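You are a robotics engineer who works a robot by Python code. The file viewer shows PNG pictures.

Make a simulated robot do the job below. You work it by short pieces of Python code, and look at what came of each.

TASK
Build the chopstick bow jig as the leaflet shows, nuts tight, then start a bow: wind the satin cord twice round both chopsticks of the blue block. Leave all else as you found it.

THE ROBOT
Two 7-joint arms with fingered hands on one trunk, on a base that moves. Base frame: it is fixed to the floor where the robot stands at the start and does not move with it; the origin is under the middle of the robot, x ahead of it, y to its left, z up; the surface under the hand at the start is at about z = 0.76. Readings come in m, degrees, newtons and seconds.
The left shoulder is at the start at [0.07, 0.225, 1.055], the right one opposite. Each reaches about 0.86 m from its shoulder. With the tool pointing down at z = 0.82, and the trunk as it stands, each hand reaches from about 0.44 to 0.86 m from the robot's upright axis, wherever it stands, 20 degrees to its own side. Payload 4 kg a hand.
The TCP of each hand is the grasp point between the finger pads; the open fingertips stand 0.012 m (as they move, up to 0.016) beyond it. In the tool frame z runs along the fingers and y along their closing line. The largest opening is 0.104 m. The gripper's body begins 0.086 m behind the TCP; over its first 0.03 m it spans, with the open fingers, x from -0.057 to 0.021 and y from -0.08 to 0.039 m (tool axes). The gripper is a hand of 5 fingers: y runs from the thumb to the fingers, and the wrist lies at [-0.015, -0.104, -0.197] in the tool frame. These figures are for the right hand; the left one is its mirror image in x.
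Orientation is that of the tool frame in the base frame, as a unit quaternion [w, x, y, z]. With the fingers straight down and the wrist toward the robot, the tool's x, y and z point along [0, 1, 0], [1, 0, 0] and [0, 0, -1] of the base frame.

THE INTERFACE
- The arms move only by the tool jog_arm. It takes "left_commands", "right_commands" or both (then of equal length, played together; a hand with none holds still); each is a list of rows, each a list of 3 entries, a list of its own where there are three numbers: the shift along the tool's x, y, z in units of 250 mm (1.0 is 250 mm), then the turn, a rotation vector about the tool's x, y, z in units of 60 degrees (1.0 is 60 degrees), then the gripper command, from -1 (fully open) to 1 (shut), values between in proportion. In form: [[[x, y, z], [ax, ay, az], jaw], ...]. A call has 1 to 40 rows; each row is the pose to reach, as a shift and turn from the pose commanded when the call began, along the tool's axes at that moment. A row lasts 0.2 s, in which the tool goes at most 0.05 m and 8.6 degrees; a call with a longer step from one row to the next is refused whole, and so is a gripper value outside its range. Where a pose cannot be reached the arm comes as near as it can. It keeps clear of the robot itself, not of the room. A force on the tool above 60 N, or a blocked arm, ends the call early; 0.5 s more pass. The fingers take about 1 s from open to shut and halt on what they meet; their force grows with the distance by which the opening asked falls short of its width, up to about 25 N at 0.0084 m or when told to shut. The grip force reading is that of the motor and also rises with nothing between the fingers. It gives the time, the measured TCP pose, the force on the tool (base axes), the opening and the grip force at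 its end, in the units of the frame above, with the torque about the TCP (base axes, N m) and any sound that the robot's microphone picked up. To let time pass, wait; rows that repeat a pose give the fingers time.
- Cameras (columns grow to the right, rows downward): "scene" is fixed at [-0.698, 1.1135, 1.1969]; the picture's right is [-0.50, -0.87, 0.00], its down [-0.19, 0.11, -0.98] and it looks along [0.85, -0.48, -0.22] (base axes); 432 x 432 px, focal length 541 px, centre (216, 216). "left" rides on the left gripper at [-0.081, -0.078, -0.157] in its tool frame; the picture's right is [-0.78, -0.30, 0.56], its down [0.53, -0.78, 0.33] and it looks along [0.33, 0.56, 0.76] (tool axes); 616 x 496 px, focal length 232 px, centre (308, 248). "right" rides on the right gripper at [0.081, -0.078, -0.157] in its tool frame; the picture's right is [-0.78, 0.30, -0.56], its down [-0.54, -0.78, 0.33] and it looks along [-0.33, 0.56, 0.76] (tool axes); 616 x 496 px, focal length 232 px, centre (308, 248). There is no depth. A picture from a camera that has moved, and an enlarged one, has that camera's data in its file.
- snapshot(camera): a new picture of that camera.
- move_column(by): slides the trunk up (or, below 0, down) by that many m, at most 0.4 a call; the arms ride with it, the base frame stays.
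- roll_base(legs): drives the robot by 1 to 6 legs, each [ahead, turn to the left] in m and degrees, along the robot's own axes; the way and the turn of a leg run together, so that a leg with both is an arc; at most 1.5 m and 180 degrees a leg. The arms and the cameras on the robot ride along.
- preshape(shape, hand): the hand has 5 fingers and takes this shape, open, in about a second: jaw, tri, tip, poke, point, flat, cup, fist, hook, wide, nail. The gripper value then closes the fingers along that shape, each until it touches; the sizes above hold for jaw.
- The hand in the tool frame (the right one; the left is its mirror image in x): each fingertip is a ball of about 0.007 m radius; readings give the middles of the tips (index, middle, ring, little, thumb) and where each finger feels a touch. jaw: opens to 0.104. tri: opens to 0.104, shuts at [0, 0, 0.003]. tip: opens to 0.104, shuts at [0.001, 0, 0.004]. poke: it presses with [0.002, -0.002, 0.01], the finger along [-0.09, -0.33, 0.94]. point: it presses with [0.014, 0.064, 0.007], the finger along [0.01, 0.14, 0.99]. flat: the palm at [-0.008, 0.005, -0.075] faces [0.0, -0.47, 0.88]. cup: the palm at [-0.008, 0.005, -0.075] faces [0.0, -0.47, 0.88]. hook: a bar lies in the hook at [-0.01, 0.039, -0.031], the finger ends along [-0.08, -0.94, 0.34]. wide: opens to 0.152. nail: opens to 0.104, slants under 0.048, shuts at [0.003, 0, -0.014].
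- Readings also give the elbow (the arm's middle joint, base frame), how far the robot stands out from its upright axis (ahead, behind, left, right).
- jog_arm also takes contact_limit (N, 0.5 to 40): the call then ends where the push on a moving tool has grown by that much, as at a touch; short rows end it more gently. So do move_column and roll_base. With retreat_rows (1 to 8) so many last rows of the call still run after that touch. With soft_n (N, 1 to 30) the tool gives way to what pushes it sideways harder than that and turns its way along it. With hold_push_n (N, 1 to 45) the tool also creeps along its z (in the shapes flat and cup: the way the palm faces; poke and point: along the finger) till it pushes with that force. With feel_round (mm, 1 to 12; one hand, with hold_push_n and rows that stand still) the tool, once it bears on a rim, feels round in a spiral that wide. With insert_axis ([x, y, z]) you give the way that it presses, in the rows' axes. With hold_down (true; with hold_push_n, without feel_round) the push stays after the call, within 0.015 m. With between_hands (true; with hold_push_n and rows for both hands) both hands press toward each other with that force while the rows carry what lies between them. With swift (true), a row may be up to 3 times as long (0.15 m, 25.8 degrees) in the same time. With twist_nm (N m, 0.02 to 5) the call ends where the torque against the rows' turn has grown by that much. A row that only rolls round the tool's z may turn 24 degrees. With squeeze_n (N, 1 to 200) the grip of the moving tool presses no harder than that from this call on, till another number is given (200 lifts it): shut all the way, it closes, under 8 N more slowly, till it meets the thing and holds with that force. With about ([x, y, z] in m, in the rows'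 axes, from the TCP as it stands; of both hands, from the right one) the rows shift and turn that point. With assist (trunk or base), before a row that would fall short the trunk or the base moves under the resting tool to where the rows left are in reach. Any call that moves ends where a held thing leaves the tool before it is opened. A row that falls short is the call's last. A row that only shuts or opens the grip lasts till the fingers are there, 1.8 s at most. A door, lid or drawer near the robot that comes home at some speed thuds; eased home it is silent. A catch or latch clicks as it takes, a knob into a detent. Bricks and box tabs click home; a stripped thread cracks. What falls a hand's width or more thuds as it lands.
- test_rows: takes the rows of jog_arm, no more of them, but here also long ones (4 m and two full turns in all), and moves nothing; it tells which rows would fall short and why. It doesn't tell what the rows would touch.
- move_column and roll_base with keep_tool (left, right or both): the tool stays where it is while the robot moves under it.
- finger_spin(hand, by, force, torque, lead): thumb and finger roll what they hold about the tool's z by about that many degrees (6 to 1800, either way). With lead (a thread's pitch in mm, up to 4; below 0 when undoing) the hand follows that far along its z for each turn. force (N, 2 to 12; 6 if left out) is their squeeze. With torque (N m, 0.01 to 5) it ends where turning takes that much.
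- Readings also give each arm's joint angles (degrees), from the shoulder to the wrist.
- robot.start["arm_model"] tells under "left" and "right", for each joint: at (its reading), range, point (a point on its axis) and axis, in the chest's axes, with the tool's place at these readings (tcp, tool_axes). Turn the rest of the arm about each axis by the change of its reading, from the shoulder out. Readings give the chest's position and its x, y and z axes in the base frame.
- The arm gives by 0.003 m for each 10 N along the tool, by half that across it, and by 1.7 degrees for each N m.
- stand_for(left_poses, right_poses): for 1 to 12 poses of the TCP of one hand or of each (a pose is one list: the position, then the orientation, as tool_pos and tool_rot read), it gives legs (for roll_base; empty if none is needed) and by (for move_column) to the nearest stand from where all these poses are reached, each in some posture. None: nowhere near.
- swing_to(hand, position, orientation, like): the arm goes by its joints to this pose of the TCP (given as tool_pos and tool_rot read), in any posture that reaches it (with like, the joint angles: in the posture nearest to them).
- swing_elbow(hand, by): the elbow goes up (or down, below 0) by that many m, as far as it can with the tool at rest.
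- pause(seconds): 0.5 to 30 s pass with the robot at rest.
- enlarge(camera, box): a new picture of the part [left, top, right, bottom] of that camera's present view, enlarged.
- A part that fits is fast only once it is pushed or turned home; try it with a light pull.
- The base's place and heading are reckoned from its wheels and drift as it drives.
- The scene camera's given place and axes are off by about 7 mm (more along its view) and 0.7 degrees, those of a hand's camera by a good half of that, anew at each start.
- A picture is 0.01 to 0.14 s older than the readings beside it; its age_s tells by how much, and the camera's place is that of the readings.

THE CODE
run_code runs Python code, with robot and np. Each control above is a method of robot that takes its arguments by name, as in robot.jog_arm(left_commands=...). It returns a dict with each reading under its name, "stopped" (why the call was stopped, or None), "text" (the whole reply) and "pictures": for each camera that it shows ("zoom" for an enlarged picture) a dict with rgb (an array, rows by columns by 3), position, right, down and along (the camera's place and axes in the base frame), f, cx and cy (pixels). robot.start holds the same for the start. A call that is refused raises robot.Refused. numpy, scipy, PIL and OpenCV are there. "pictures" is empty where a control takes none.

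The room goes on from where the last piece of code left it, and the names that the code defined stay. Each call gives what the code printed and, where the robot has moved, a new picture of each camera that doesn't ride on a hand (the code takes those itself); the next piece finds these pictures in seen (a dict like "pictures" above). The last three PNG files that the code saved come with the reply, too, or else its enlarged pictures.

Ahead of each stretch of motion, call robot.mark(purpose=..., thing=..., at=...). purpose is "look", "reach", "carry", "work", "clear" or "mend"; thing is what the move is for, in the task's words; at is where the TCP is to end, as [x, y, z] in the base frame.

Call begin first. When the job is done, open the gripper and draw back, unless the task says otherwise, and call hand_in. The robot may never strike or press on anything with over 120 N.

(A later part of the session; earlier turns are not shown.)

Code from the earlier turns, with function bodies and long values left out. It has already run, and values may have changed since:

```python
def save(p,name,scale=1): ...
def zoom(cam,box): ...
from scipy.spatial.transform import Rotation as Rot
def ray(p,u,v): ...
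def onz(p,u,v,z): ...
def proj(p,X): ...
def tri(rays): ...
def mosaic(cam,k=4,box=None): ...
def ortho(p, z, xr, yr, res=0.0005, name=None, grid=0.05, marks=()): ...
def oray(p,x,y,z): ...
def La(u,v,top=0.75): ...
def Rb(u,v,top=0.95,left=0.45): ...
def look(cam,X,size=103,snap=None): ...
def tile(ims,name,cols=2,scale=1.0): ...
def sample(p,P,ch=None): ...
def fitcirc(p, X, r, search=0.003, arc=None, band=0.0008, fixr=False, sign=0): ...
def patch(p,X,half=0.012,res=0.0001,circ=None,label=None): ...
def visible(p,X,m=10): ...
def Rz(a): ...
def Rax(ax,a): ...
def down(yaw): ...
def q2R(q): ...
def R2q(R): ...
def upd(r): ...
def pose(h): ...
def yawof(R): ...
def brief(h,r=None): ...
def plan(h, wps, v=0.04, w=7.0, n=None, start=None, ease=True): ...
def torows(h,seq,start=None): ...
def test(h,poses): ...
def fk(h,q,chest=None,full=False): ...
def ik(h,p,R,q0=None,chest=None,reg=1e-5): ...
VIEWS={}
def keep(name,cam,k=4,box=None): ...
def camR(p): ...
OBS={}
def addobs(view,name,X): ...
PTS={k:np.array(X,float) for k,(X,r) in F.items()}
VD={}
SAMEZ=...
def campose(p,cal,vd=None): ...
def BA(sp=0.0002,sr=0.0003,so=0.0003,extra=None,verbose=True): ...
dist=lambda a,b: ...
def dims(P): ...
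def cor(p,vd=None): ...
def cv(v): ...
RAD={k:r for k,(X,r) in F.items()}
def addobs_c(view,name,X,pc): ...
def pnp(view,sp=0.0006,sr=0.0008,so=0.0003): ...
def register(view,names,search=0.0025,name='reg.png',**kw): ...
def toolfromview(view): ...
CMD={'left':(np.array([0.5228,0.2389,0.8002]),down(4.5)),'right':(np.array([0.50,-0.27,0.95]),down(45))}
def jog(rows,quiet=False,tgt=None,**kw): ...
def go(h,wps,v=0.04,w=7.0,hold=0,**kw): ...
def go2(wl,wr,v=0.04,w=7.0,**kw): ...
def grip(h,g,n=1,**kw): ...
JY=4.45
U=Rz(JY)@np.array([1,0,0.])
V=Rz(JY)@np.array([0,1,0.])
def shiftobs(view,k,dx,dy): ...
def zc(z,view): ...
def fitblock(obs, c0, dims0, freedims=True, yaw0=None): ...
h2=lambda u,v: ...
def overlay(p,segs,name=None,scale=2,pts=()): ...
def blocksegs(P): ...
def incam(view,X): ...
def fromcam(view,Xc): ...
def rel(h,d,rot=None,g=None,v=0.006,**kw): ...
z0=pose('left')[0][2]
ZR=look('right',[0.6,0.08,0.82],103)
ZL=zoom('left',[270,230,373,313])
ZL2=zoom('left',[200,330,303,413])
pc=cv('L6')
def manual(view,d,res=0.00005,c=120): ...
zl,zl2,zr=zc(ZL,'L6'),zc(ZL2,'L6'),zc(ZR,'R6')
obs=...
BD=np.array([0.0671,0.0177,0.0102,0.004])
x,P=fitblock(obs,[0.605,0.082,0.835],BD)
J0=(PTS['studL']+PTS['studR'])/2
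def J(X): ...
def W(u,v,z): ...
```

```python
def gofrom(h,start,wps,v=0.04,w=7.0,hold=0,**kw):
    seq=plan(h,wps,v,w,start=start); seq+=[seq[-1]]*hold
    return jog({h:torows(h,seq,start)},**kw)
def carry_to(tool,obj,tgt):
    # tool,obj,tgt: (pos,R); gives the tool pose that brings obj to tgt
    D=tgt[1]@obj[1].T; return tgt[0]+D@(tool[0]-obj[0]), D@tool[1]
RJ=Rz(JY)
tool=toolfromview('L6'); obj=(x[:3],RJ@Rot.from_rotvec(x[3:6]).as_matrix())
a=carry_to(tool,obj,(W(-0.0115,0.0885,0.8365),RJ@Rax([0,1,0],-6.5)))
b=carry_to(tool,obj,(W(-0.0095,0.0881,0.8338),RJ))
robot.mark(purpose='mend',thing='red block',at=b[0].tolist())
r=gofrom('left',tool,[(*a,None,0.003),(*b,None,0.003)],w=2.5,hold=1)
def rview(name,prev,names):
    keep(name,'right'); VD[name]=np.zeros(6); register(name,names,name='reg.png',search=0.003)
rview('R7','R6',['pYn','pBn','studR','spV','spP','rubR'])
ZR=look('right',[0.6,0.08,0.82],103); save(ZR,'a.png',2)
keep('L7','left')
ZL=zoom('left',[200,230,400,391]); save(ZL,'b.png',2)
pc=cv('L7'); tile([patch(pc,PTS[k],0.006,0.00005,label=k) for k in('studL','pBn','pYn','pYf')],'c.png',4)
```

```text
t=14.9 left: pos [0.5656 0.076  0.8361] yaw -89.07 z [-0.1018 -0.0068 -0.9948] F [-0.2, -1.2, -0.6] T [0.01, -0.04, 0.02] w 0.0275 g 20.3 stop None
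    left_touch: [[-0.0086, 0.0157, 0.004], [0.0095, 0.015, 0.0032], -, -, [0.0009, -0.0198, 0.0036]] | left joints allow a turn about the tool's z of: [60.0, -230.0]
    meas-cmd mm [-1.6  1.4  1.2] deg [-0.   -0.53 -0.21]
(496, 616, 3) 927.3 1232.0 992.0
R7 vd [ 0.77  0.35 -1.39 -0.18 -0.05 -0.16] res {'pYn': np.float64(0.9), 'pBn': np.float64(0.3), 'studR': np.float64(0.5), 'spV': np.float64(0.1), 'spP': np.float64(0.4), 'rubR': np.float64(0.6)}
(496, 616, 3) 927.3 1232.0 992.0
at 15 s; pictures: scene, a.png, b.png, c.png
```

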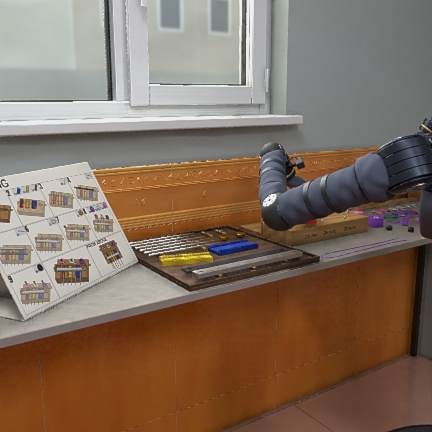

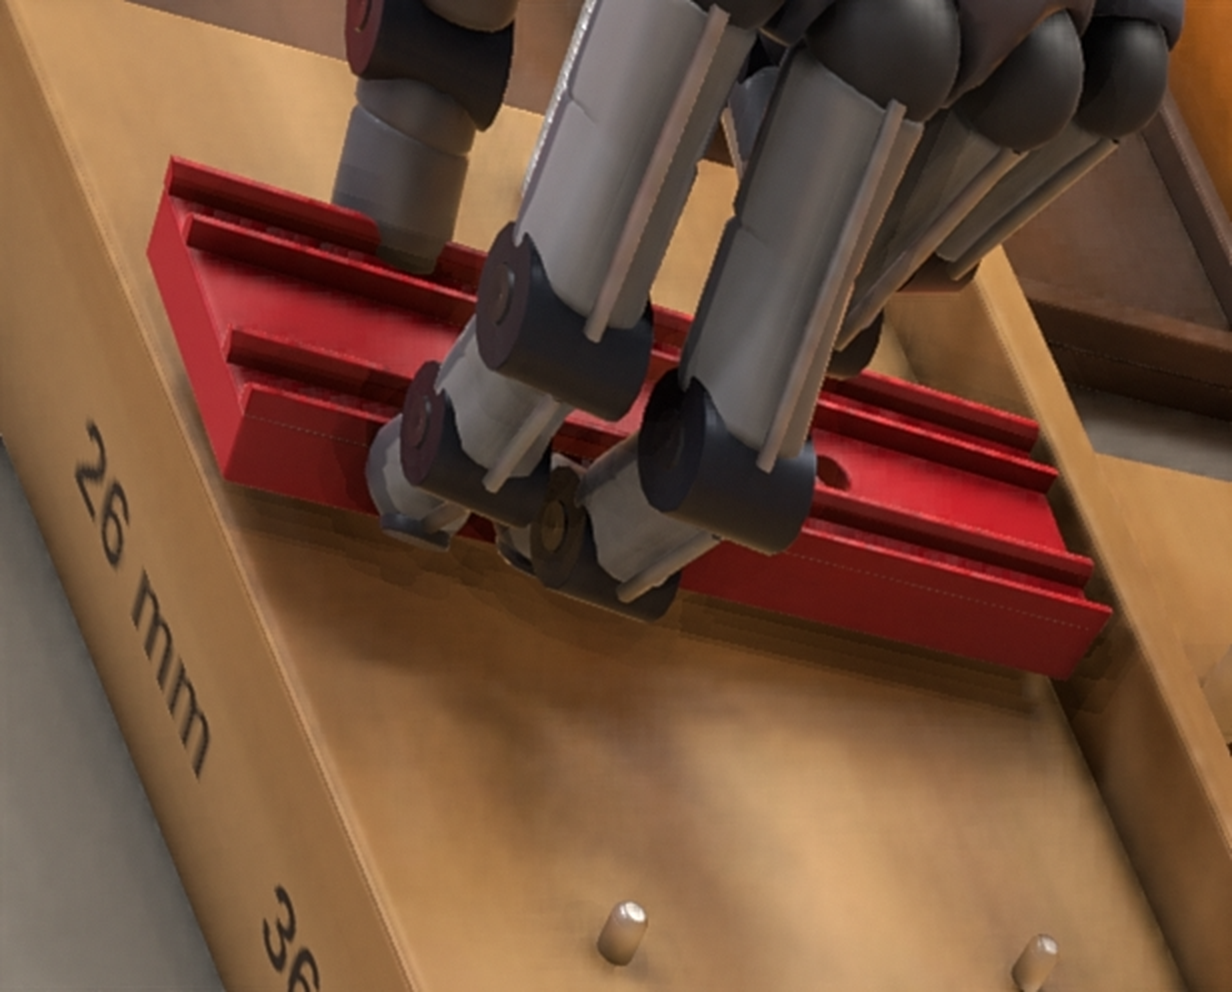

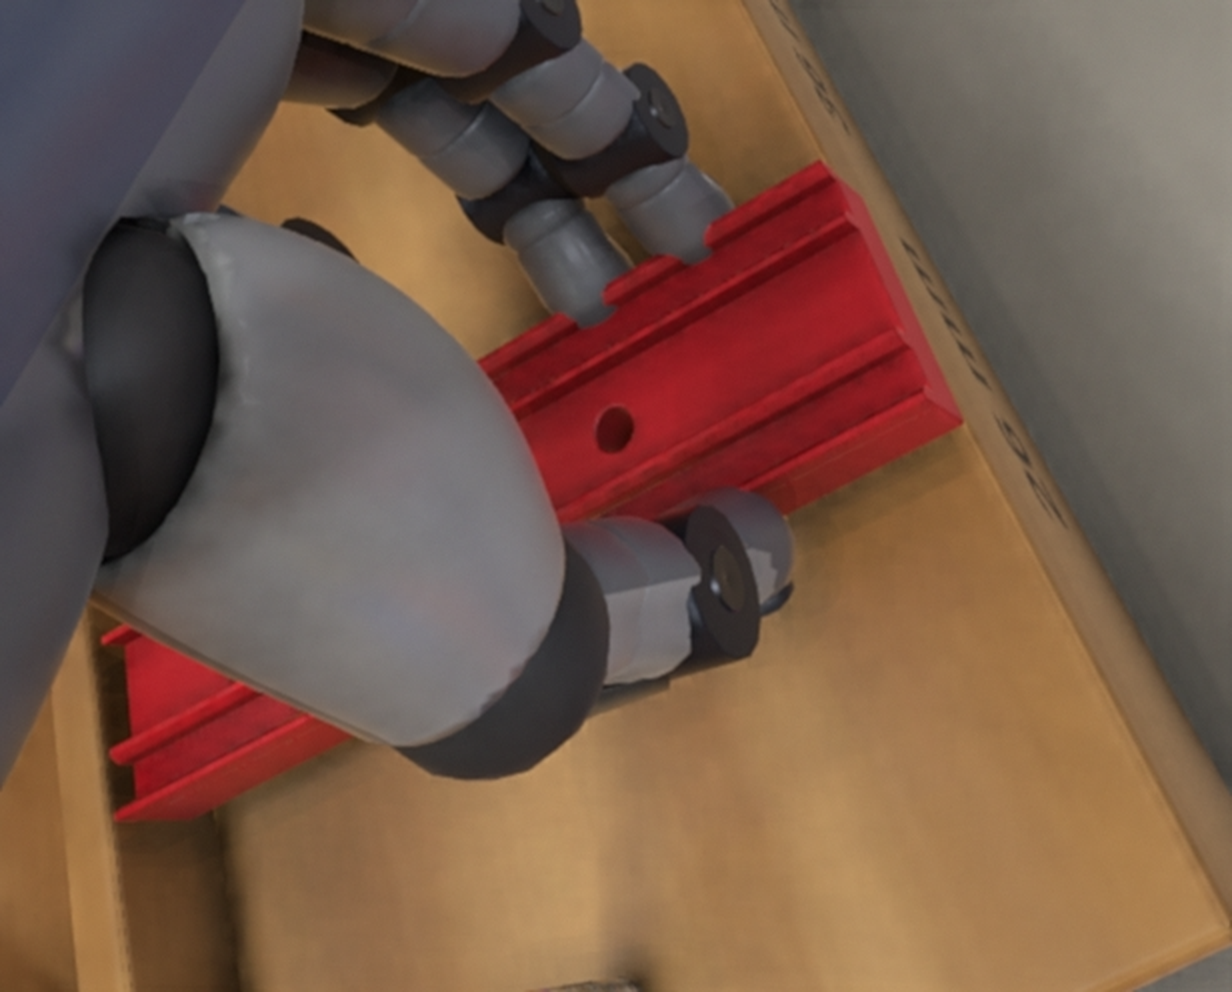

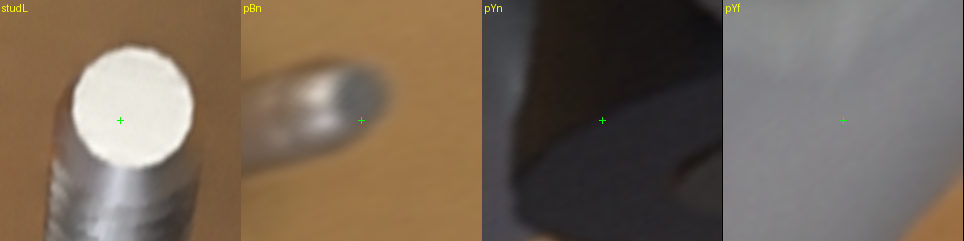

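```python
pc=cv('L7')
for k in('spV','spP'):
    C,rr,e=fitcirc(pc,PTS[k],0.0083,search=0.004,sign=-1); addobs_c('L7',k,C,pc)
manual('L7',{'studL':(133,107),'pBn':(120,94)})
zl,zr=zc(ZL,'L7'),zc(ZR,'R7')
obs=[(zl,h2(963,422),(-1,1,'b')),(zl,h2(614,430),(-0.025,0,'h')),(zl,h2(190,820),(1,1,'b')),(zl,h2(114,822),(1,1,'r')),(zl,h2(822,160),(-1,-1,'r')),
(zr,h2(224,480),(-1,-1,'b')),(zr,h2(1066,679),(1,-1,'b')),(zr,h2(146,251),(-1,1,'b')),(zr,h2(1113,608),(1,-1,'r')),(zr,h2(832,471),(0.025,0,'h'))]
x,P=fitblock(obs,[0.605,0.082,0.835],BD)
for s in[(1,1,'b'),(1,-1,'b'),(-0.025,0,'h'),(0.025,0,'h')]: print(s,J(P(s)))
print(J(toolfromview('L7')[0]),J(pose('left')[0]))
```

```text
L7 vd [-1.22  0.87  0.57 -0.27 -0.45 -1.15] res {'spV': np.float64(0.3), 'spP': np.float64(1.3), 'studL': np.float64(0.3), 'pBn': np.float64(1.7)}
centre [0.6023 0.0799 0.8317] rot(deg, about u,v,z) [ 0.27  1.47 -3.32] dims [0.0673 0.0177 0.0102 0.0041] res [1.7 0.7 1.4 1.1 3.7 1.1 0.7 1.5 1.6 1.2]
(1, 1, 'b') [0.0584 0.0999 0.8199]
(1, -1, 'b') [0.0563 0.0645 0.8197]
(-0.025, 0, 'h') [-0.0345  0.0875  0.8324]
(0.025, 0, 'h') [0.0154 0.0846 0.8311]
[-0.0467  0.0857  0.8356] [-0.0465  0.085   0.8361]
at 15 s; pictures: none, as the robot has not moved
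```

```python
tool=toolfromview('L7'); obj=(x[:3],RJ@Rot.from_rotvec(x[3:6]).as_matrix())
HELD=[incam('L7',P((s,0,'h'))) for s in(-0.025,0.025)]
a=carry_to(tool,obj,(W(-0.0095,0.0875,0.8332),RJ@Rax([0,0,1],-1.2)))
b=carry_to(tool,obj,(W(-0.0076,0.0881,0.8325),RJ@Rax([0,1,0],0.3)))
r=gofrom('left',tool,[(*a,None,0.002),(*b,None,0.002)],w=1.5,hold=1)
keep('L8','left'); pc=cv('L8')
for k in('spV','spP'):
    C,rr,e=fitcirc(pc,PTS[k],0.0083,search=0.004,sign=-1); addobs_c('L8',k,C,pc)
register('L8',['studL'])
for Xc,k in zip(HELD,('pRn','pRf')): print(k,(J(fromcam('L8',Xc))-J(PTS[k]))*1000)
ZL=zoom('left',[200,230,400,391]); overlay(zc(ZL,'L8'),[],'b.png',pts=[fromcam('L8',Xc) for Xc in HELD])
ZR=look('right',[0.6,0.08,0.82],103); save(ZR,'a.png',2)
```

```text
t=16.1 left: pos [0.5675 0.0751 0.8361] yaw -86.07 z [-0.0875 -0.015  -0.9961] F [1.2, 0.6, -0.2] T [0.04, 0.01, -0.01] w 0.0275 g 20.0 stop None
    left_touch: [[-0.0088, 0.0158, 0.004], [0.0094, 0.0161, 0.0027], -, -, [0.0008, -0.02, 0.0027]] | left joints allow a turn about the tool's z of: [70.0, -230.0]
    meas-cmd mm [-1.7  0.4  1.2] deg [-0.03 -0.13 -0.53]
(496, 616, 3) 927.3 1232.0 992.0
L8 vd [ 0.55  0.43 -0.04  1.5   0.33 -0.78] res {'spV': np.float64(0.1), 'spP': np.float64(0.9), 'studL': np.float64(0.3)}
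pRn [-0.0633 -0.5945 13.968 ]
pRf [-0.1363 -0.8756 13.4137]
at 16 s; pictures: scene, reg.png, b.png, a.png
```

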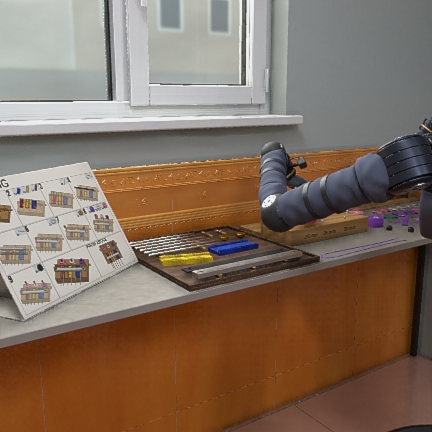

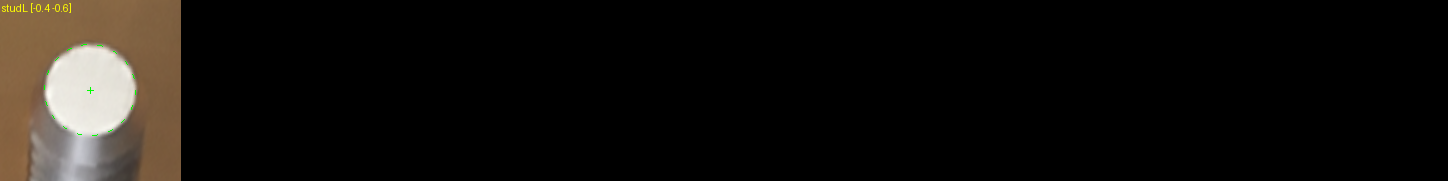

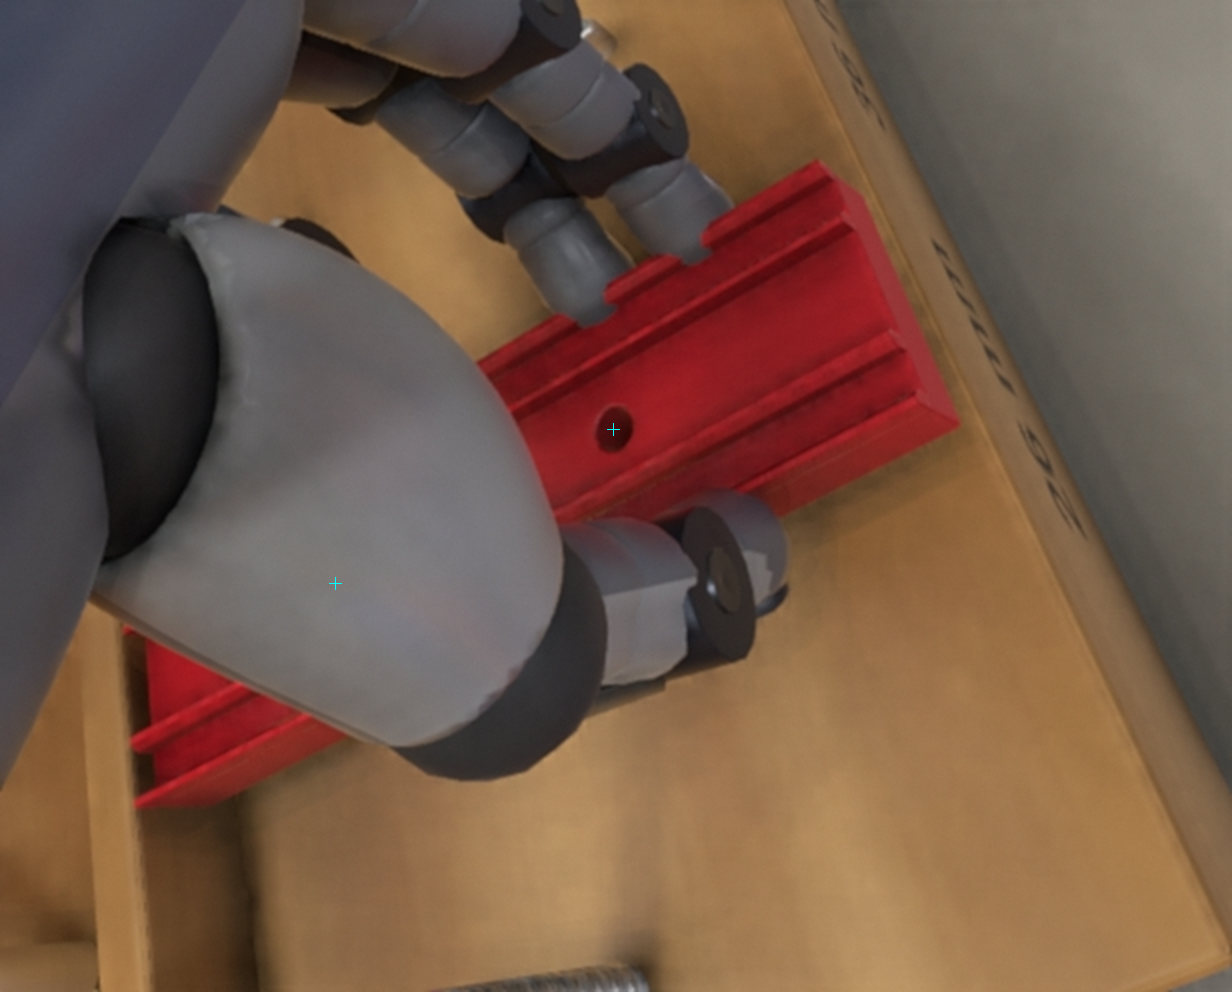

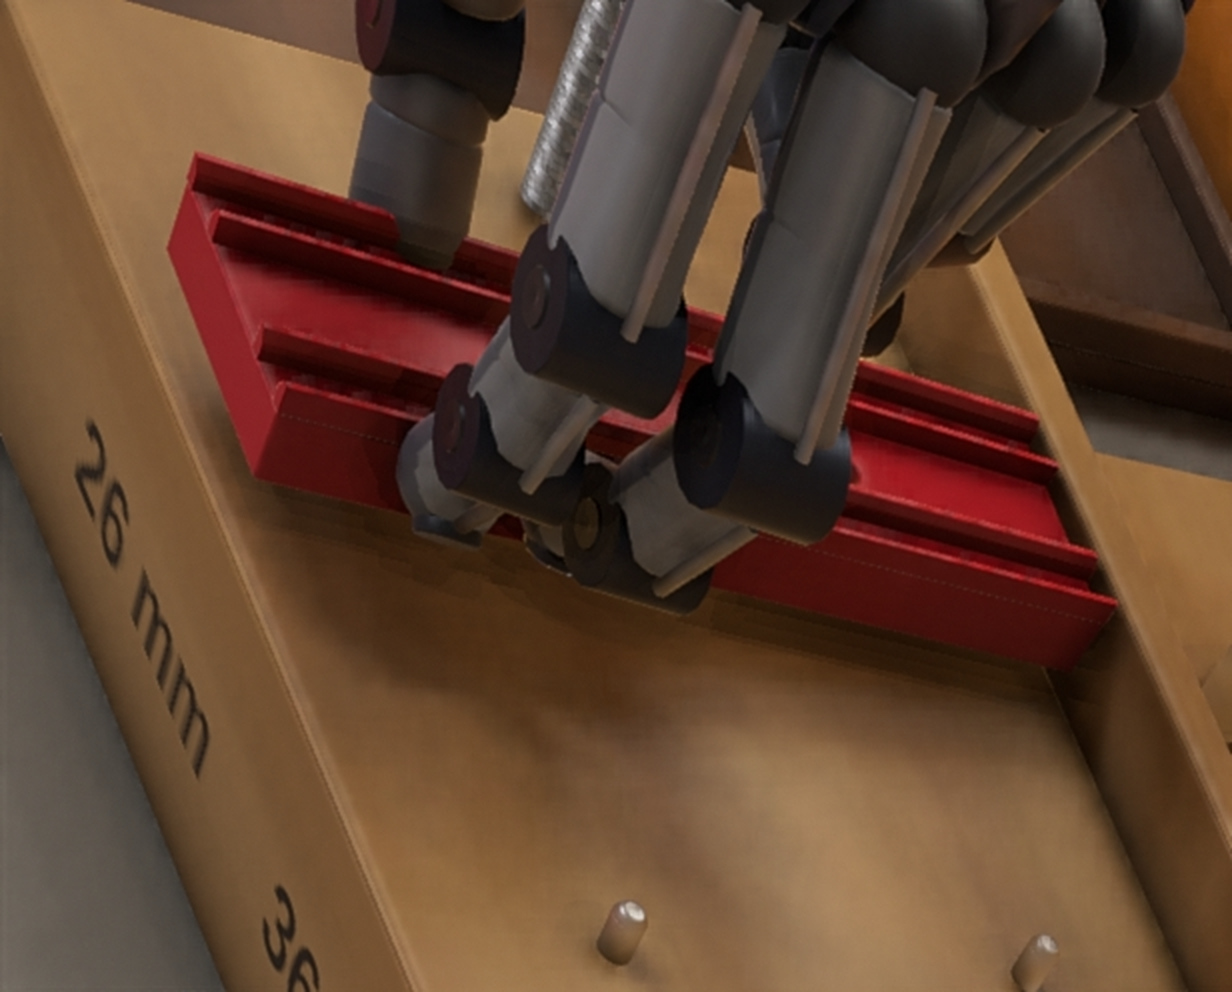

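```python
rview('R8','R7',['pYn','pBn','studR','spV','spP','rubR'])
zl,zr=zc(ZL,'L8'),zc(ZR,'R8')
obs=[(zl,h2(959,424),(-1,1,'b')),(zl,h2(615,429),(-0.025,0,'h')),(zl,h2(208,806),(1,1,'b')),(zl,h2(134,808),(1,1,'r')),(zl,h2(819,160),(-1,-1,'r')),
(zr,h2(254,478),(-1,-1,'b')),(zr,h2(1070,670),(1,-1,'b')),(zr,h2(167,247),(-1,1,'b')),(zr,h2(1117,601),(1,-1,'r')),(zr,h2(196,152),(-1,1,'r'))]
x,P=fitblock(obs,[0.605,0.082,0.835],BD)
for s in[(1,1,'b'),(1,-1,'b'),(-0.025,0,'h'),(0.025,0,'h')]: print(s,J(P(s)))
```

```text
(496, 616, 3) 927.3 1232.0 992.0
R8 vd [ 0.81  0.22 -1.54 -0.11 -0.01 -0.19] res {'pYn': np.float64(0.3), 'pBn': np.float64(0.7), 'studR': np.float64(0.5), 'spV': np.float64(0.2), 'spP': np.float64(0.5), 'rubR': np.float64(0.4)}
centre [0.6048 0.0806 0.8324] rot(deg, about u,v,z) [ 0.73  2.93 -1.39] dims [0.0673 0.0177 0.0099 0.0041] res [2.8 0.4 1.1 1.3 2.2 0.7 0.9 0.3 1.1 0.5]
(1, 1, 'b') [0.06   0.1028 0.8193]
(1, -1, 'b') [0.0591 0.0674 0.8188]
(-0.025, 0, 'h') [-0.0321  0.0872  0.8336]
(0.025, 0, 'h') [0.0178 0.086  0.8311]
at 16 s; pictures: reg.png
```

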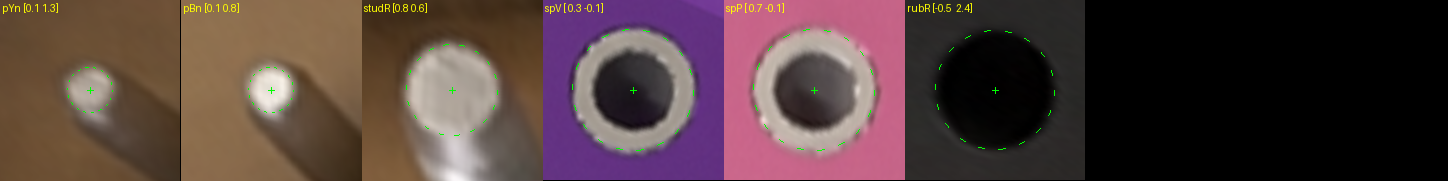

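```python
tool=toolfromview('L8'); obj=(x[:3],RJ@Rot.from_rotvec(x[3:6]).as_matrix())
a=carry_to(tool,obj,(W(-0.0070,0.0883,0.8322),RJ@Rax([0,1,0],2.5)@Rax([0,0,1],0.3)))
b=(a[0]+np.array([0,0,-0.014]),a[1])
robot.mark(purpose='carry',thing='red block',at=b[0].tolist())
r=gofrom('left',tool,[(*a,None,0.001),(*b,None,0.003)],w=1.0,contact_limit=4)
print(J(pose('left')[0]))
ZR=look('right',[0.6,0.08,0.82],103); save(ZR,'a.png',2)
ZL=zoom('left',[200,230,400,391]); save(ZL,'b.png',2)
```

```text
t=18.4 left: pos [0.5666 0.0758 0.8238] yaw -84.45 z [-0.0708 -0.0254 -0.9972] F [0.3, -0.7, 0.9] T [0.05, -0.05, 0.0] w 0.0277 g 19.8 stop stopped in row 8 (left hand): the force on the tool changed by as much as was asked; the commanded pose now lies on the row's line, as far along as the tool got
    left_touch: [[-0.01, 0.0164, 0.0047], [0.0091, 0.0162, 0.0028], -, -, [0.0002, -0.0198, 0.0027]] | left joints allow a turn about the tool's z of: [80.0, -220.0] | stopped in row 8 (left hand): the force on the tool changed by as much as was asked; the commanded pose now lies on the row's line, as far along as the tool got
    meas-cmd mm [0. 0. 0.] deg [0. 0. 0.]
[-0.0455  0.0848  0.8238]
at 18 s; pictures: scene, a.png, b.png
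```

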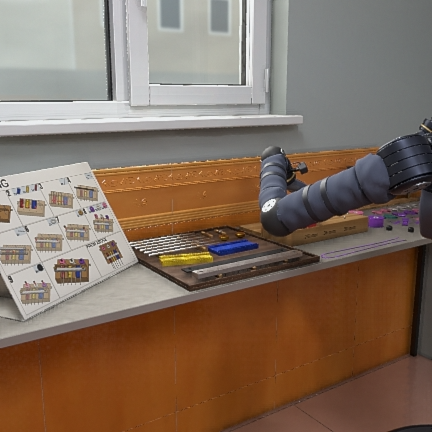

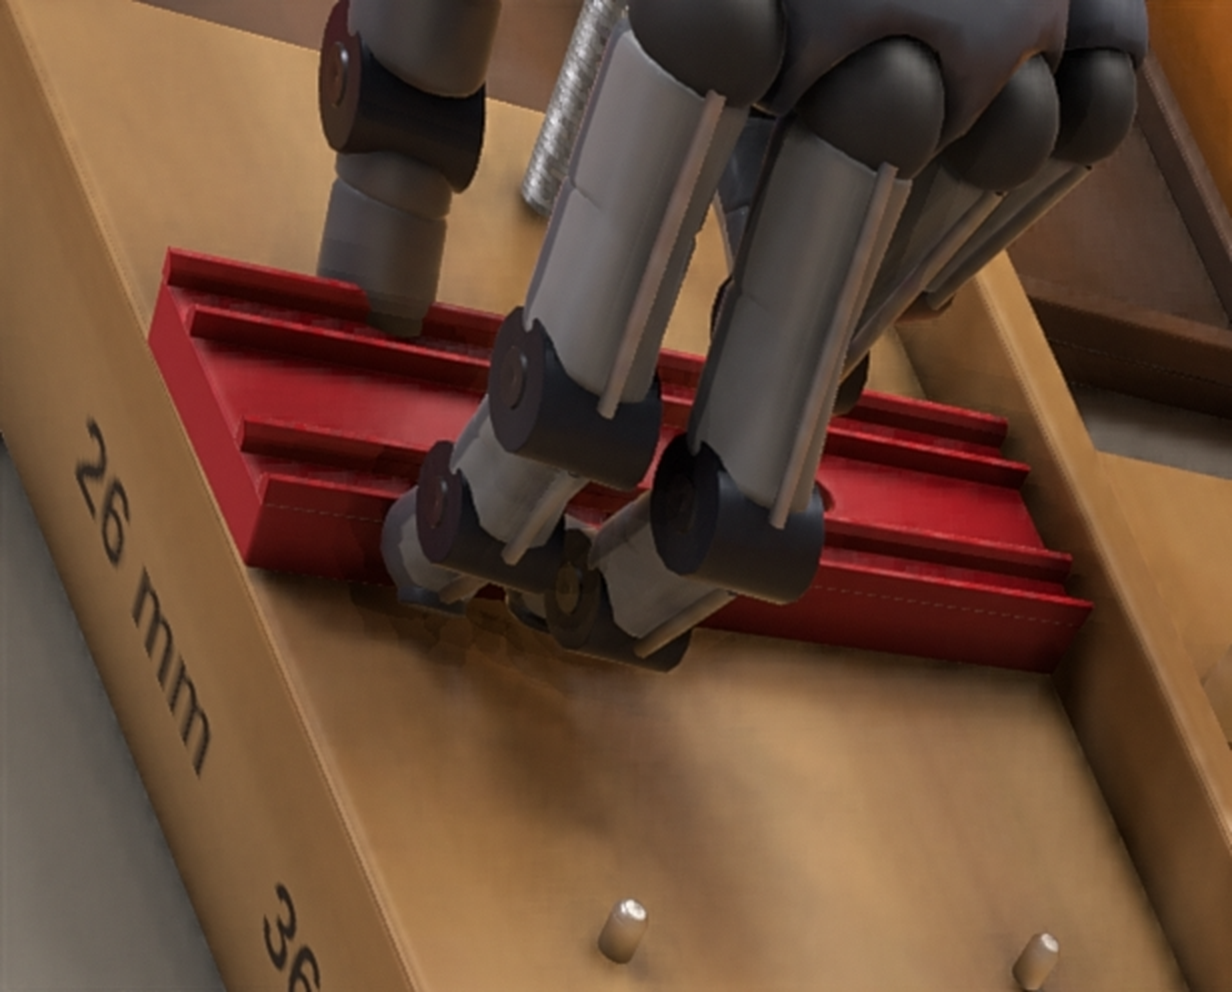

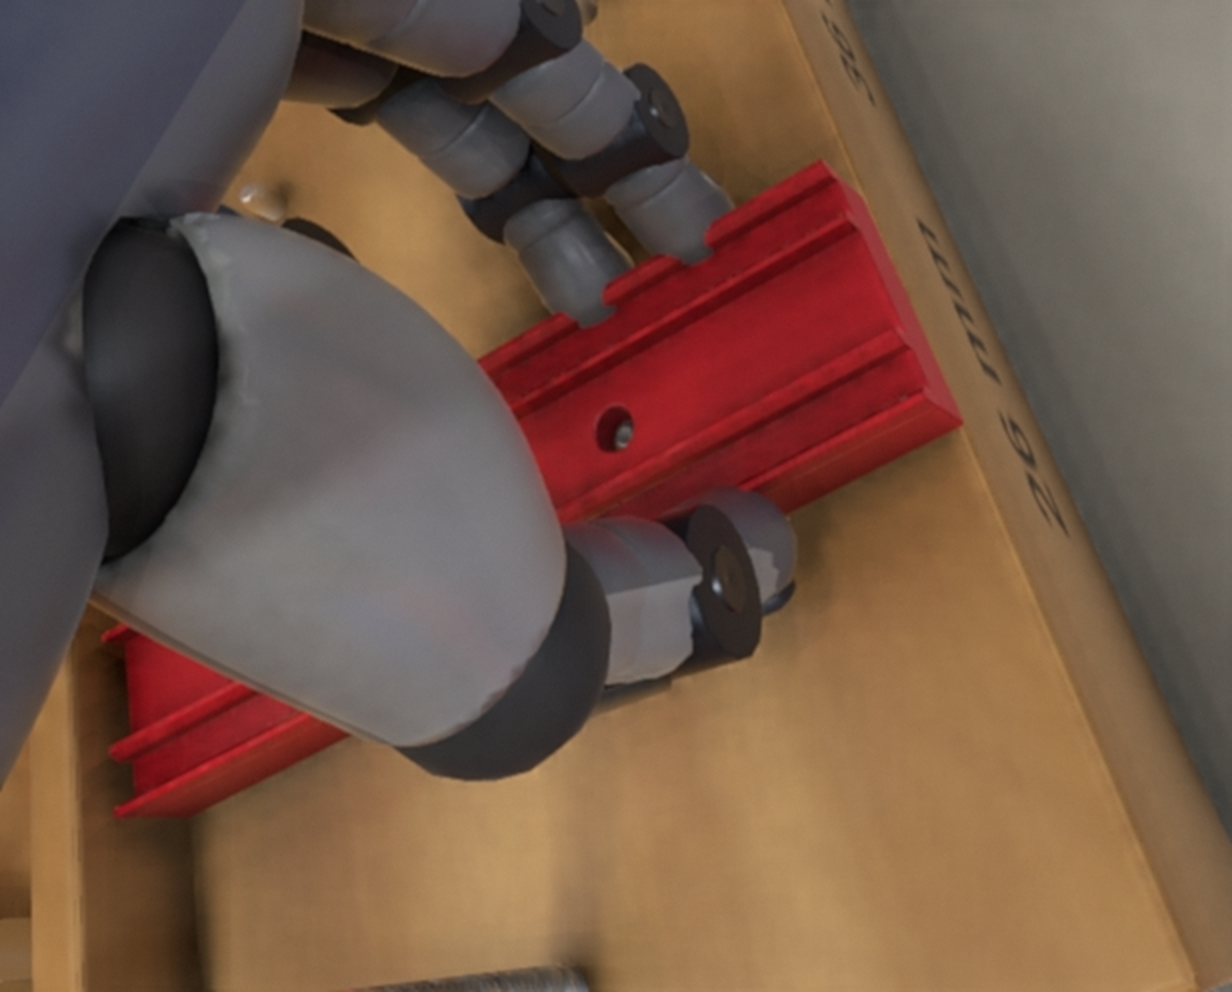

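```python
ZL['cam']='left'; ZR['cam']='right'
zl,zr=cor(ZL),cor(ZR,VD['R8']); tp,tR=pose('left')
for nm,a,b in(('PIP',(548,8),(513,375)),('DIP',(656,105),(437,505)),('thumbIP',(727,578),(335,72))):
    X,e=tri([ray(zl,*h2(*a)),ray(zr,*h2(*b))]); print(nm,tR.T@(X-tp),e)
def gfor(w): return float(np.clip((0.0505-w)/0.0522,-1,1))
def grasp_of(a,b,off=0):
    c=(PTS[a]+PTS[b])/2; d=PTS[a]-PTS[b]; d/=np.linalg.norm(d); return c-off*d,np.degrees(np.arctan2(-d[0],d[1]))
gy,yy=grasp_of('yelL','yelR',0.002); print(gy,yy)
robot.mark(purpose='clear',thing='red block',at=(tp+[0,0,0.06]).tolist())
r=grip('left',gfor(0.046))
robot.mark(purpose='reach',thing='yellow block',at=[gy[0],gy[1],0.783])
p0,R0_=CMD['left']
r=go('left',[(p0+[-0.004,0,0.03],None,None,0.02),(p0+[-0.012,0.02,0.075],down(-78)),([0.54,0.40,0.88],down(-25),gfor(0.062)),([gy[0],gy[1],0.835],down(yy)),([gy[0],gy[1],0.803],None,None,0.02)],hold=1)
keep('L9','left'); save(VIEWS['L9'],'a.png',0.5)
ZR=look('right',[0.6,0.08,0.82],103); save(ZR,'b.png',1.5)
```

```text
PIP [-0.0167  0.033  -0.0376] [0.00011496942659301814, 0.00011496942659297814]
DIP [-0.0157  0.0287 -0.014 ] [0.0004363991927020417, 0.00043639919270220225]
thumbIP [-0.0071 -0.0346 -0.0213] [0.0001814237278078058, 0.00018142372780784118]
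[0.535  0.4992 0.7809] -13.874147862695006
t=19.9 left: pos [0.5667 0.0759 0.8233] yaw -84.44 z [-0.0725 -0.0315 -0.9969] F [0.4, 0.9, -0.3] T [0.02, 0.01, -0.02] w 0.0473 g 0.0 stop None
    left_mean force: [0.1, -0.27, 0.62] | right_mean force: [0.09, -0.04, -0.1] | left joints allow a turn about the tool's z of: [80.0, -220.0]
    meas-cmd mm [ 0.1  0.1 -0.5] deg [-0.35  0.1   0.01]
t=23.7 left: pos [0.5329 0.5004 0.8029] yaw -13.65 z [ 0.0009 -0.0044 -1.    ] F [0.1, -0.3, 0.5] T [0.0, -0.03, -0.01] w 0.062 g 0.0 stop None
    left joints allow a turn about the tool's z of: [90.0, -200.0]
    meas-cmd mm [-2.1  1.2 -0.1] deg [-0.25 -0.05  0.23]
(496, 616, 3) 927.3 1232.0 992.0
at 24 s; pictures: scene, a.png, b.png
```

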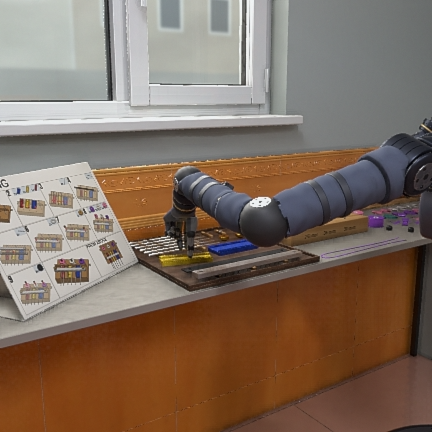

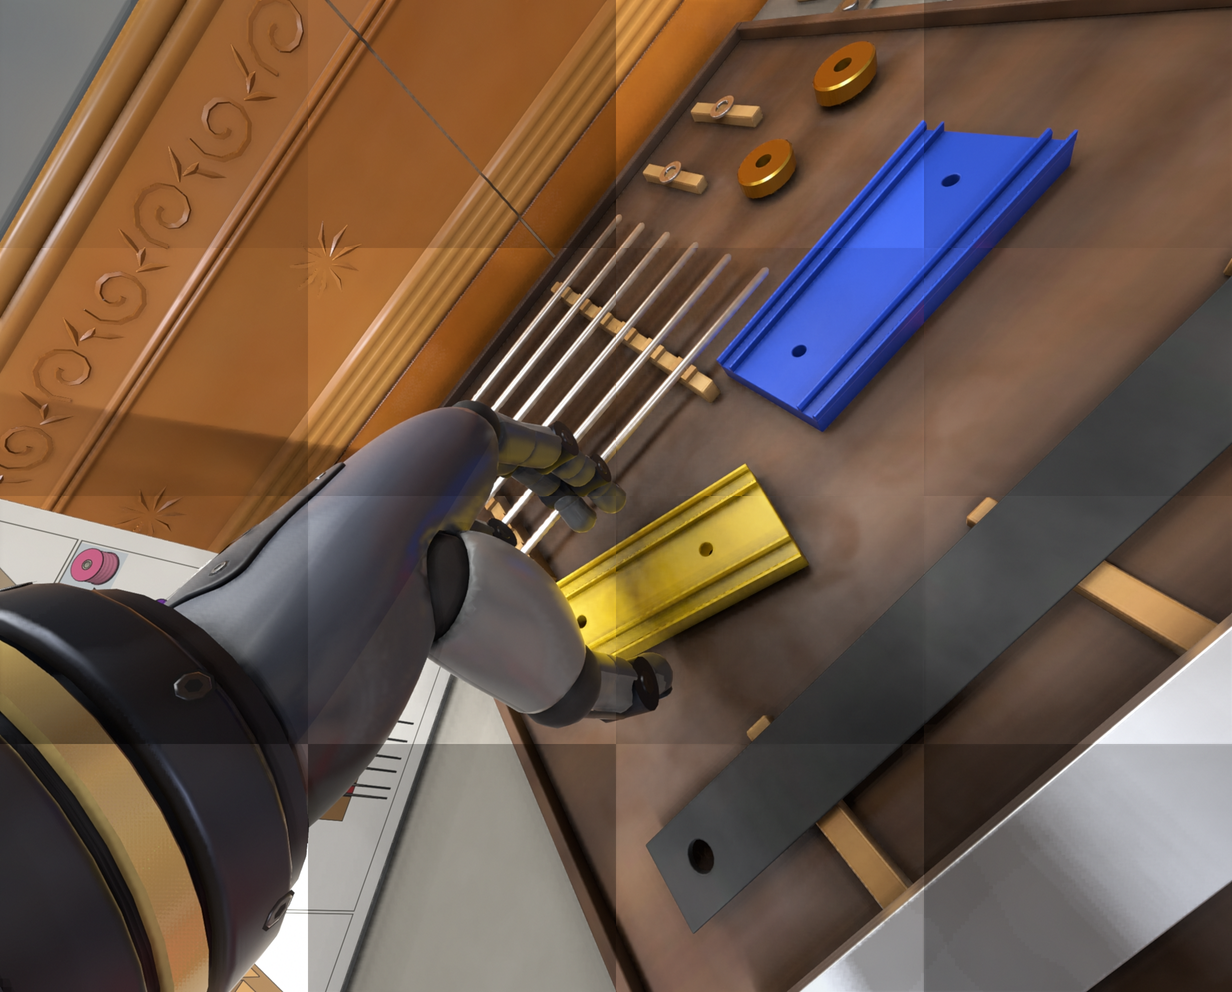

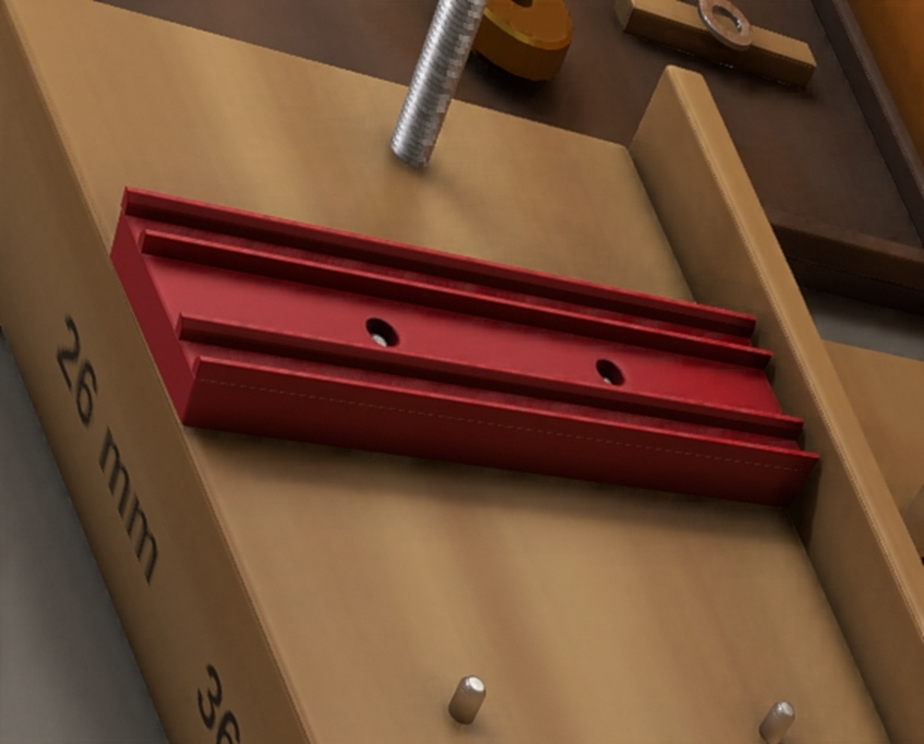

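```python
register('L9',['yelR','yelL','blueL','blueR','nutL','nutR'])
pc=cv('L9'); X=onz(pc,1400,1712,0.7824); C,rr,e=fitcirc(pc,X,0.0048); print(C,rr,e); PTS['rubL']=C; RAD['rubL']=0.0048; addobs_c('L9','rubL',C,pc); SAMEZ.append(['rubL','rubR'])
for k in[k for k in OBS if k[0]=='L5']: del OBS[k]
BA(sp=0.0008,sr=0.0008,extra=dims)
print(dist('rubL','rubR'),dist('barL','barR'),dist('studL','studR'))
gy,yy=grasp_of('yelL','yelR',0.002); tool=toolfromview('L9'); print(gy,yy,tool[0])
Ry=down(yy); tg=np.array([gy[0],gy[1],0.7835])+Ry[:,1]*0.0015
r=gofrom('left',tool,[(tg+[0,0,0.01],Ry,None,0.006),(tg,Ry,None,0.006)],contact_limit=4)
r=grip('left',1.0,squeeze_n=20)
keep('L10','left'); register('L10',['blueL','blueR','nutL','nutR','rubL'])
pc=cv('L10'); HY=[]
for k in('yelR','yelL'):
    C,rr,e=fitcirc(pc,PTS[k],0.0031,search=0.003); print(k,C-PTS[k],rr,e); HY.append(C)
ortho(pc,0.781,(0.49,0.59),(0.42,0.58),0.00015,'a.png',grid=0.01,marks=HY)
```

```text
L9 vd [-0.42  1.21 -1.01 -0.65 -0.42  0.28] res {'yelR': np.float64(1.2), 'yelL': np.float64(0.8), 'blueL': np.float64(0.3), 'blueR': np.float64(0.6), 'nutL': np.float64(0.3), 'nutR': np.float64(0.7)}
[0.444  0.5365 0.7824] 0.004793607930295651 5.416930412454387e-06
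cost 42.1726300853656 rms 0.39681122169003946 worst [(('L4', 'pYf'), array([ 1.1, -1.7])), (('L7', 'pBn'), array([1.6, 0.2])), (('L7', 'spP'), array([-1.3, -0.6])), (('R4', 'pBf'), array([1.1, 0.1]))]
cal mm/mrad {'left': array([ 0.33,  1.14, -0.17,  2.85,  2.11, -4.  ]), 'right': array([-1.94, -3.08, -0.55, -6.66, -1.52, -2.7 ])} sd [1.2  0.86 1.6  1.27 0.84 1.45 1.38 0.92 1.66 1.25 0.99 1.43]
L0 [ 0.37 -0.74  0.37 -0.04 -0.42  0.84]
L1 [-0.87 -1.45 -0.09 -0.84  0.25 -0.14]
L2 [ 0.04  0.59  0.65  1.29  0.23 -2.45]
L3 [ 0.35  0.36  0.33 -0.04 -0.05  0.38]
L4 [ 0.48 -0.41 -1.02 -0.35 -0.03  1.14]
L6 [-0.14 -0.33 -0.09  0.23  0.5  -0.41]
L7 [-1.01  0.45  0.65 -0.54 -0.66 -0.36]
L8 [ 0.95  0.09 -0.15  0.8   0.25 -0.31]
L9 [-0.16  0.78 -0.83 -0.32 -0.18  0.52]
R0 [-0.15  0.03  0.51 -0.16 -0.44  1.  ]
R1 [-0.47  0.02  1.35 -0.23  0.61 -0.57]
R4 [-0.66  0.3   0.04 -0.26 -0.38 -0.4 ]
R6 [ 0.56 -0.07 -0.87  0.11  0.09  0.02]
R7 [ 0.27  0.09 -0.33 -0.01  0.07  0.04]
R8 [ 0.31 -0.04 -0.47  0.05  0.11  0.01]
296.13182180634715 295.899602865336 295.916016026567
[0.5352 0.4985 0.7813] -13.829280800915589 [0.533  0.4991 0.8042]
t=25.0 left: pos [0.5366 0.4995 0.7805] yaw -13.65 z [ 0.0009 -0.0044 -1.    ] F [0.9, 0.9, 0.7] T [0.03, 0.02, 0.0] w 0.062 g 0.1 stop None
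    left joints allow a turn about the tool's z of: [100.0, -200.0]
    meas-cmd mm [-2.1  1.2 -1.9] deg [-0.48  0.11  0.34]
t=26.3 left: pos [0.5367 0.4995 0.7803] yaw -13.65 z [ 0.0009 -0.0044 -1.    ] F [0.8, 0.5, 0.7] T [-0.02, -0.02, -0.01] w 0.0406 g 19.5 stop None
    left_mean force: [-0.19, 0.03, 0.24] | left_touch: [[-0.009, 0.0218, 0.0044], [0.0085, 0.0215, 0.0043], -, -, [0.0006, -0.0244, 0.0037]] | right_mean force: [0.06, 0.19, 0.3] | left joints allow a turn about the tool's z of: [100.0, -200.0]
    meas-cmd mm [-2.   1.2 -2.1] deg [-0.48  0.11  0.34]
(496, 616, 3) 927.3 1232.0 992.0
L10 vd [ 0.04 -0.96  1.2   0.51  0.93  0.22] res {'blueL': np.float64(0.8), 'blueR': np.float64(0.4), 'nutL': np.float64(0.6), 'nutR': np.float64(0.7), 'rubL': np.float64(0.3)}
yelR [ 0.0004 -0.0001  0.    ] 0.003153751881439771 2.5627302114735427e-06
yelL [ 0.0021 -0.0033  0.    ] 0.0034655076952664825 0.0004185166359907261
at 26 s; pictures: scene, reg.png, a.png
```

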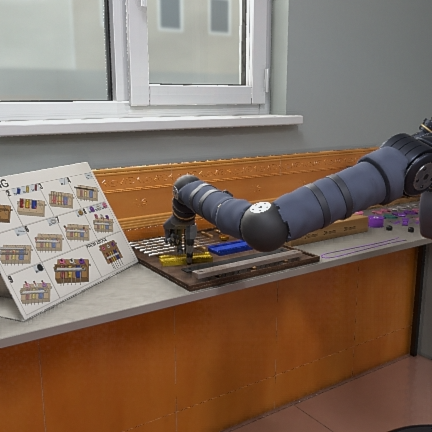

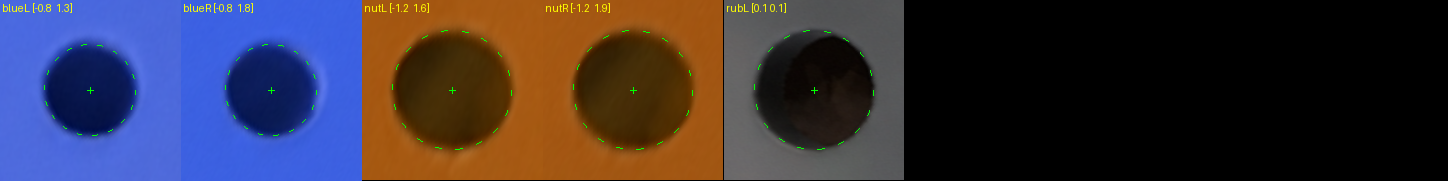

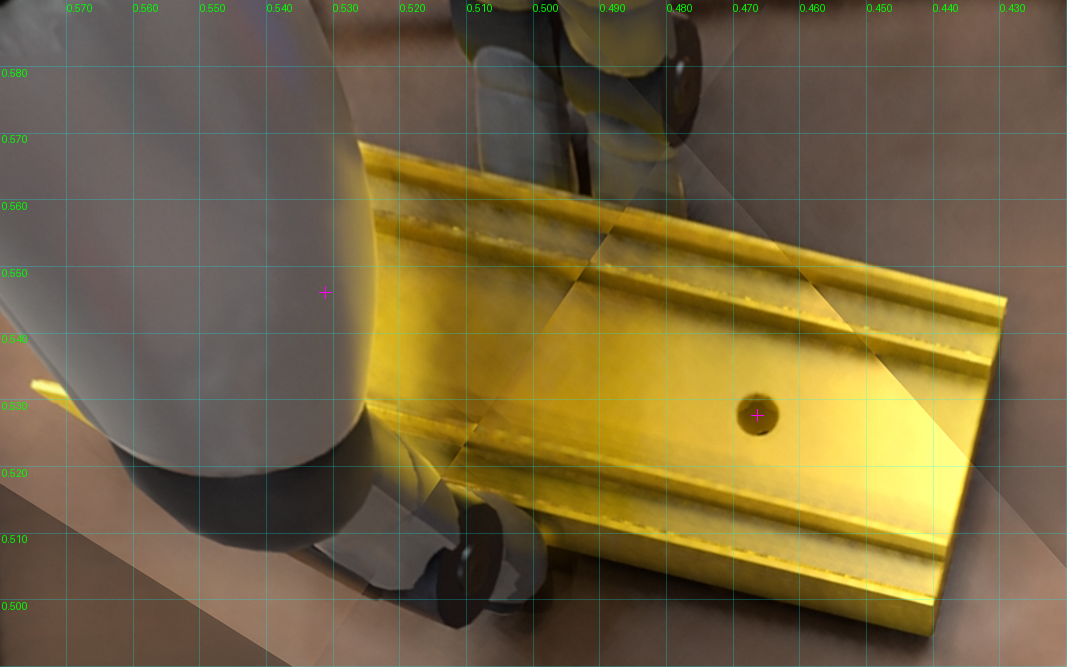

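```python
tool=toolfromview('L10'); cy=HY[0]+(PTS['yelL']-PTS['yelR'])/2; obj=(cy,Rz(yy+90))
b=carry_to(tool,obj,(W(-0.0132,0.0121,0.8375),RJ)); print(b[0],yawof(b[1]))
robot.mark(purpose='carry',thing='yellow block',at=(b[0]+[0.006,0,-0.015]).tolist())
p0=tool[0]
r=gofrom('left',tool,[(p0+[0,0,0.025],None,None,0.015),([0.54,0.40,0.885],down(-28)),([0.56,0.15,0.90],down(-68)),(b[0]+[-0.004,0.008,0.04],b[1]),(b[0],b[1],None,0.015)],hold=1)
PTS['rHn']=PTS['pRn']+[0,0,0.0022]; PTS['rHf']=PTS['pRf']+[0,0,0.0022]; RAD['rHn']=RAD['rHf']=0.0031
rview('R11','R8',['pBn','studR','spV','spP'])
ZR=look('right',[0.6,0.005,0.83],103); save(ZR,'a.png',2)
keep('L11','left')
ZL=zoom('left',[220,210,420,371]); save(ZL,'b.png',2)
pc=cv('L11'); tile([patch(pc,PTS[k],0.006,0.00005,label=k) for k in('studL','pBn','pBf','rHn','rHf','studR')],'c.png',6)
```

```text
[0.6033 0.0045 0.839 ] -85.4629686915964
t=30.8 left: pos [0.6035 0.0053 0.8355] yaw -85.41 z [-0.0002  0.004  -1.    ] F [-0.1, 0.5, -0.3] T [-0.04, 0.01, -0.03] w 0.0376 g 20.1 stop None
    left_touch: [[-0.0081, 0.0222, 0.0039], [0.0082, 0.0214, 0.0047], -, -, [-0.0002, -0.0245, 0.0025]] | left joints allow a turn about the tool's z of: [50.0, -120.0]
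    meas-cmd mm [0.9 2.1 0.5] deg [-0.28  0.05  0.3 ]
(496, 616, 3) 927.3 1232.0 992.0
R11 vd [ 0.33 -0.08 -0.51  0.   -0.01 -0.04] res {'pBn': np.float64(0.4), 'studR': np.float64(0.3), 'spV': np.float64(0.2), 'spP': np.float64(0.5)}
(496, 616, 3) 927.3 1232.0 992.0
at 31 s; pictures: scene, a.png, b.png, c.png
```

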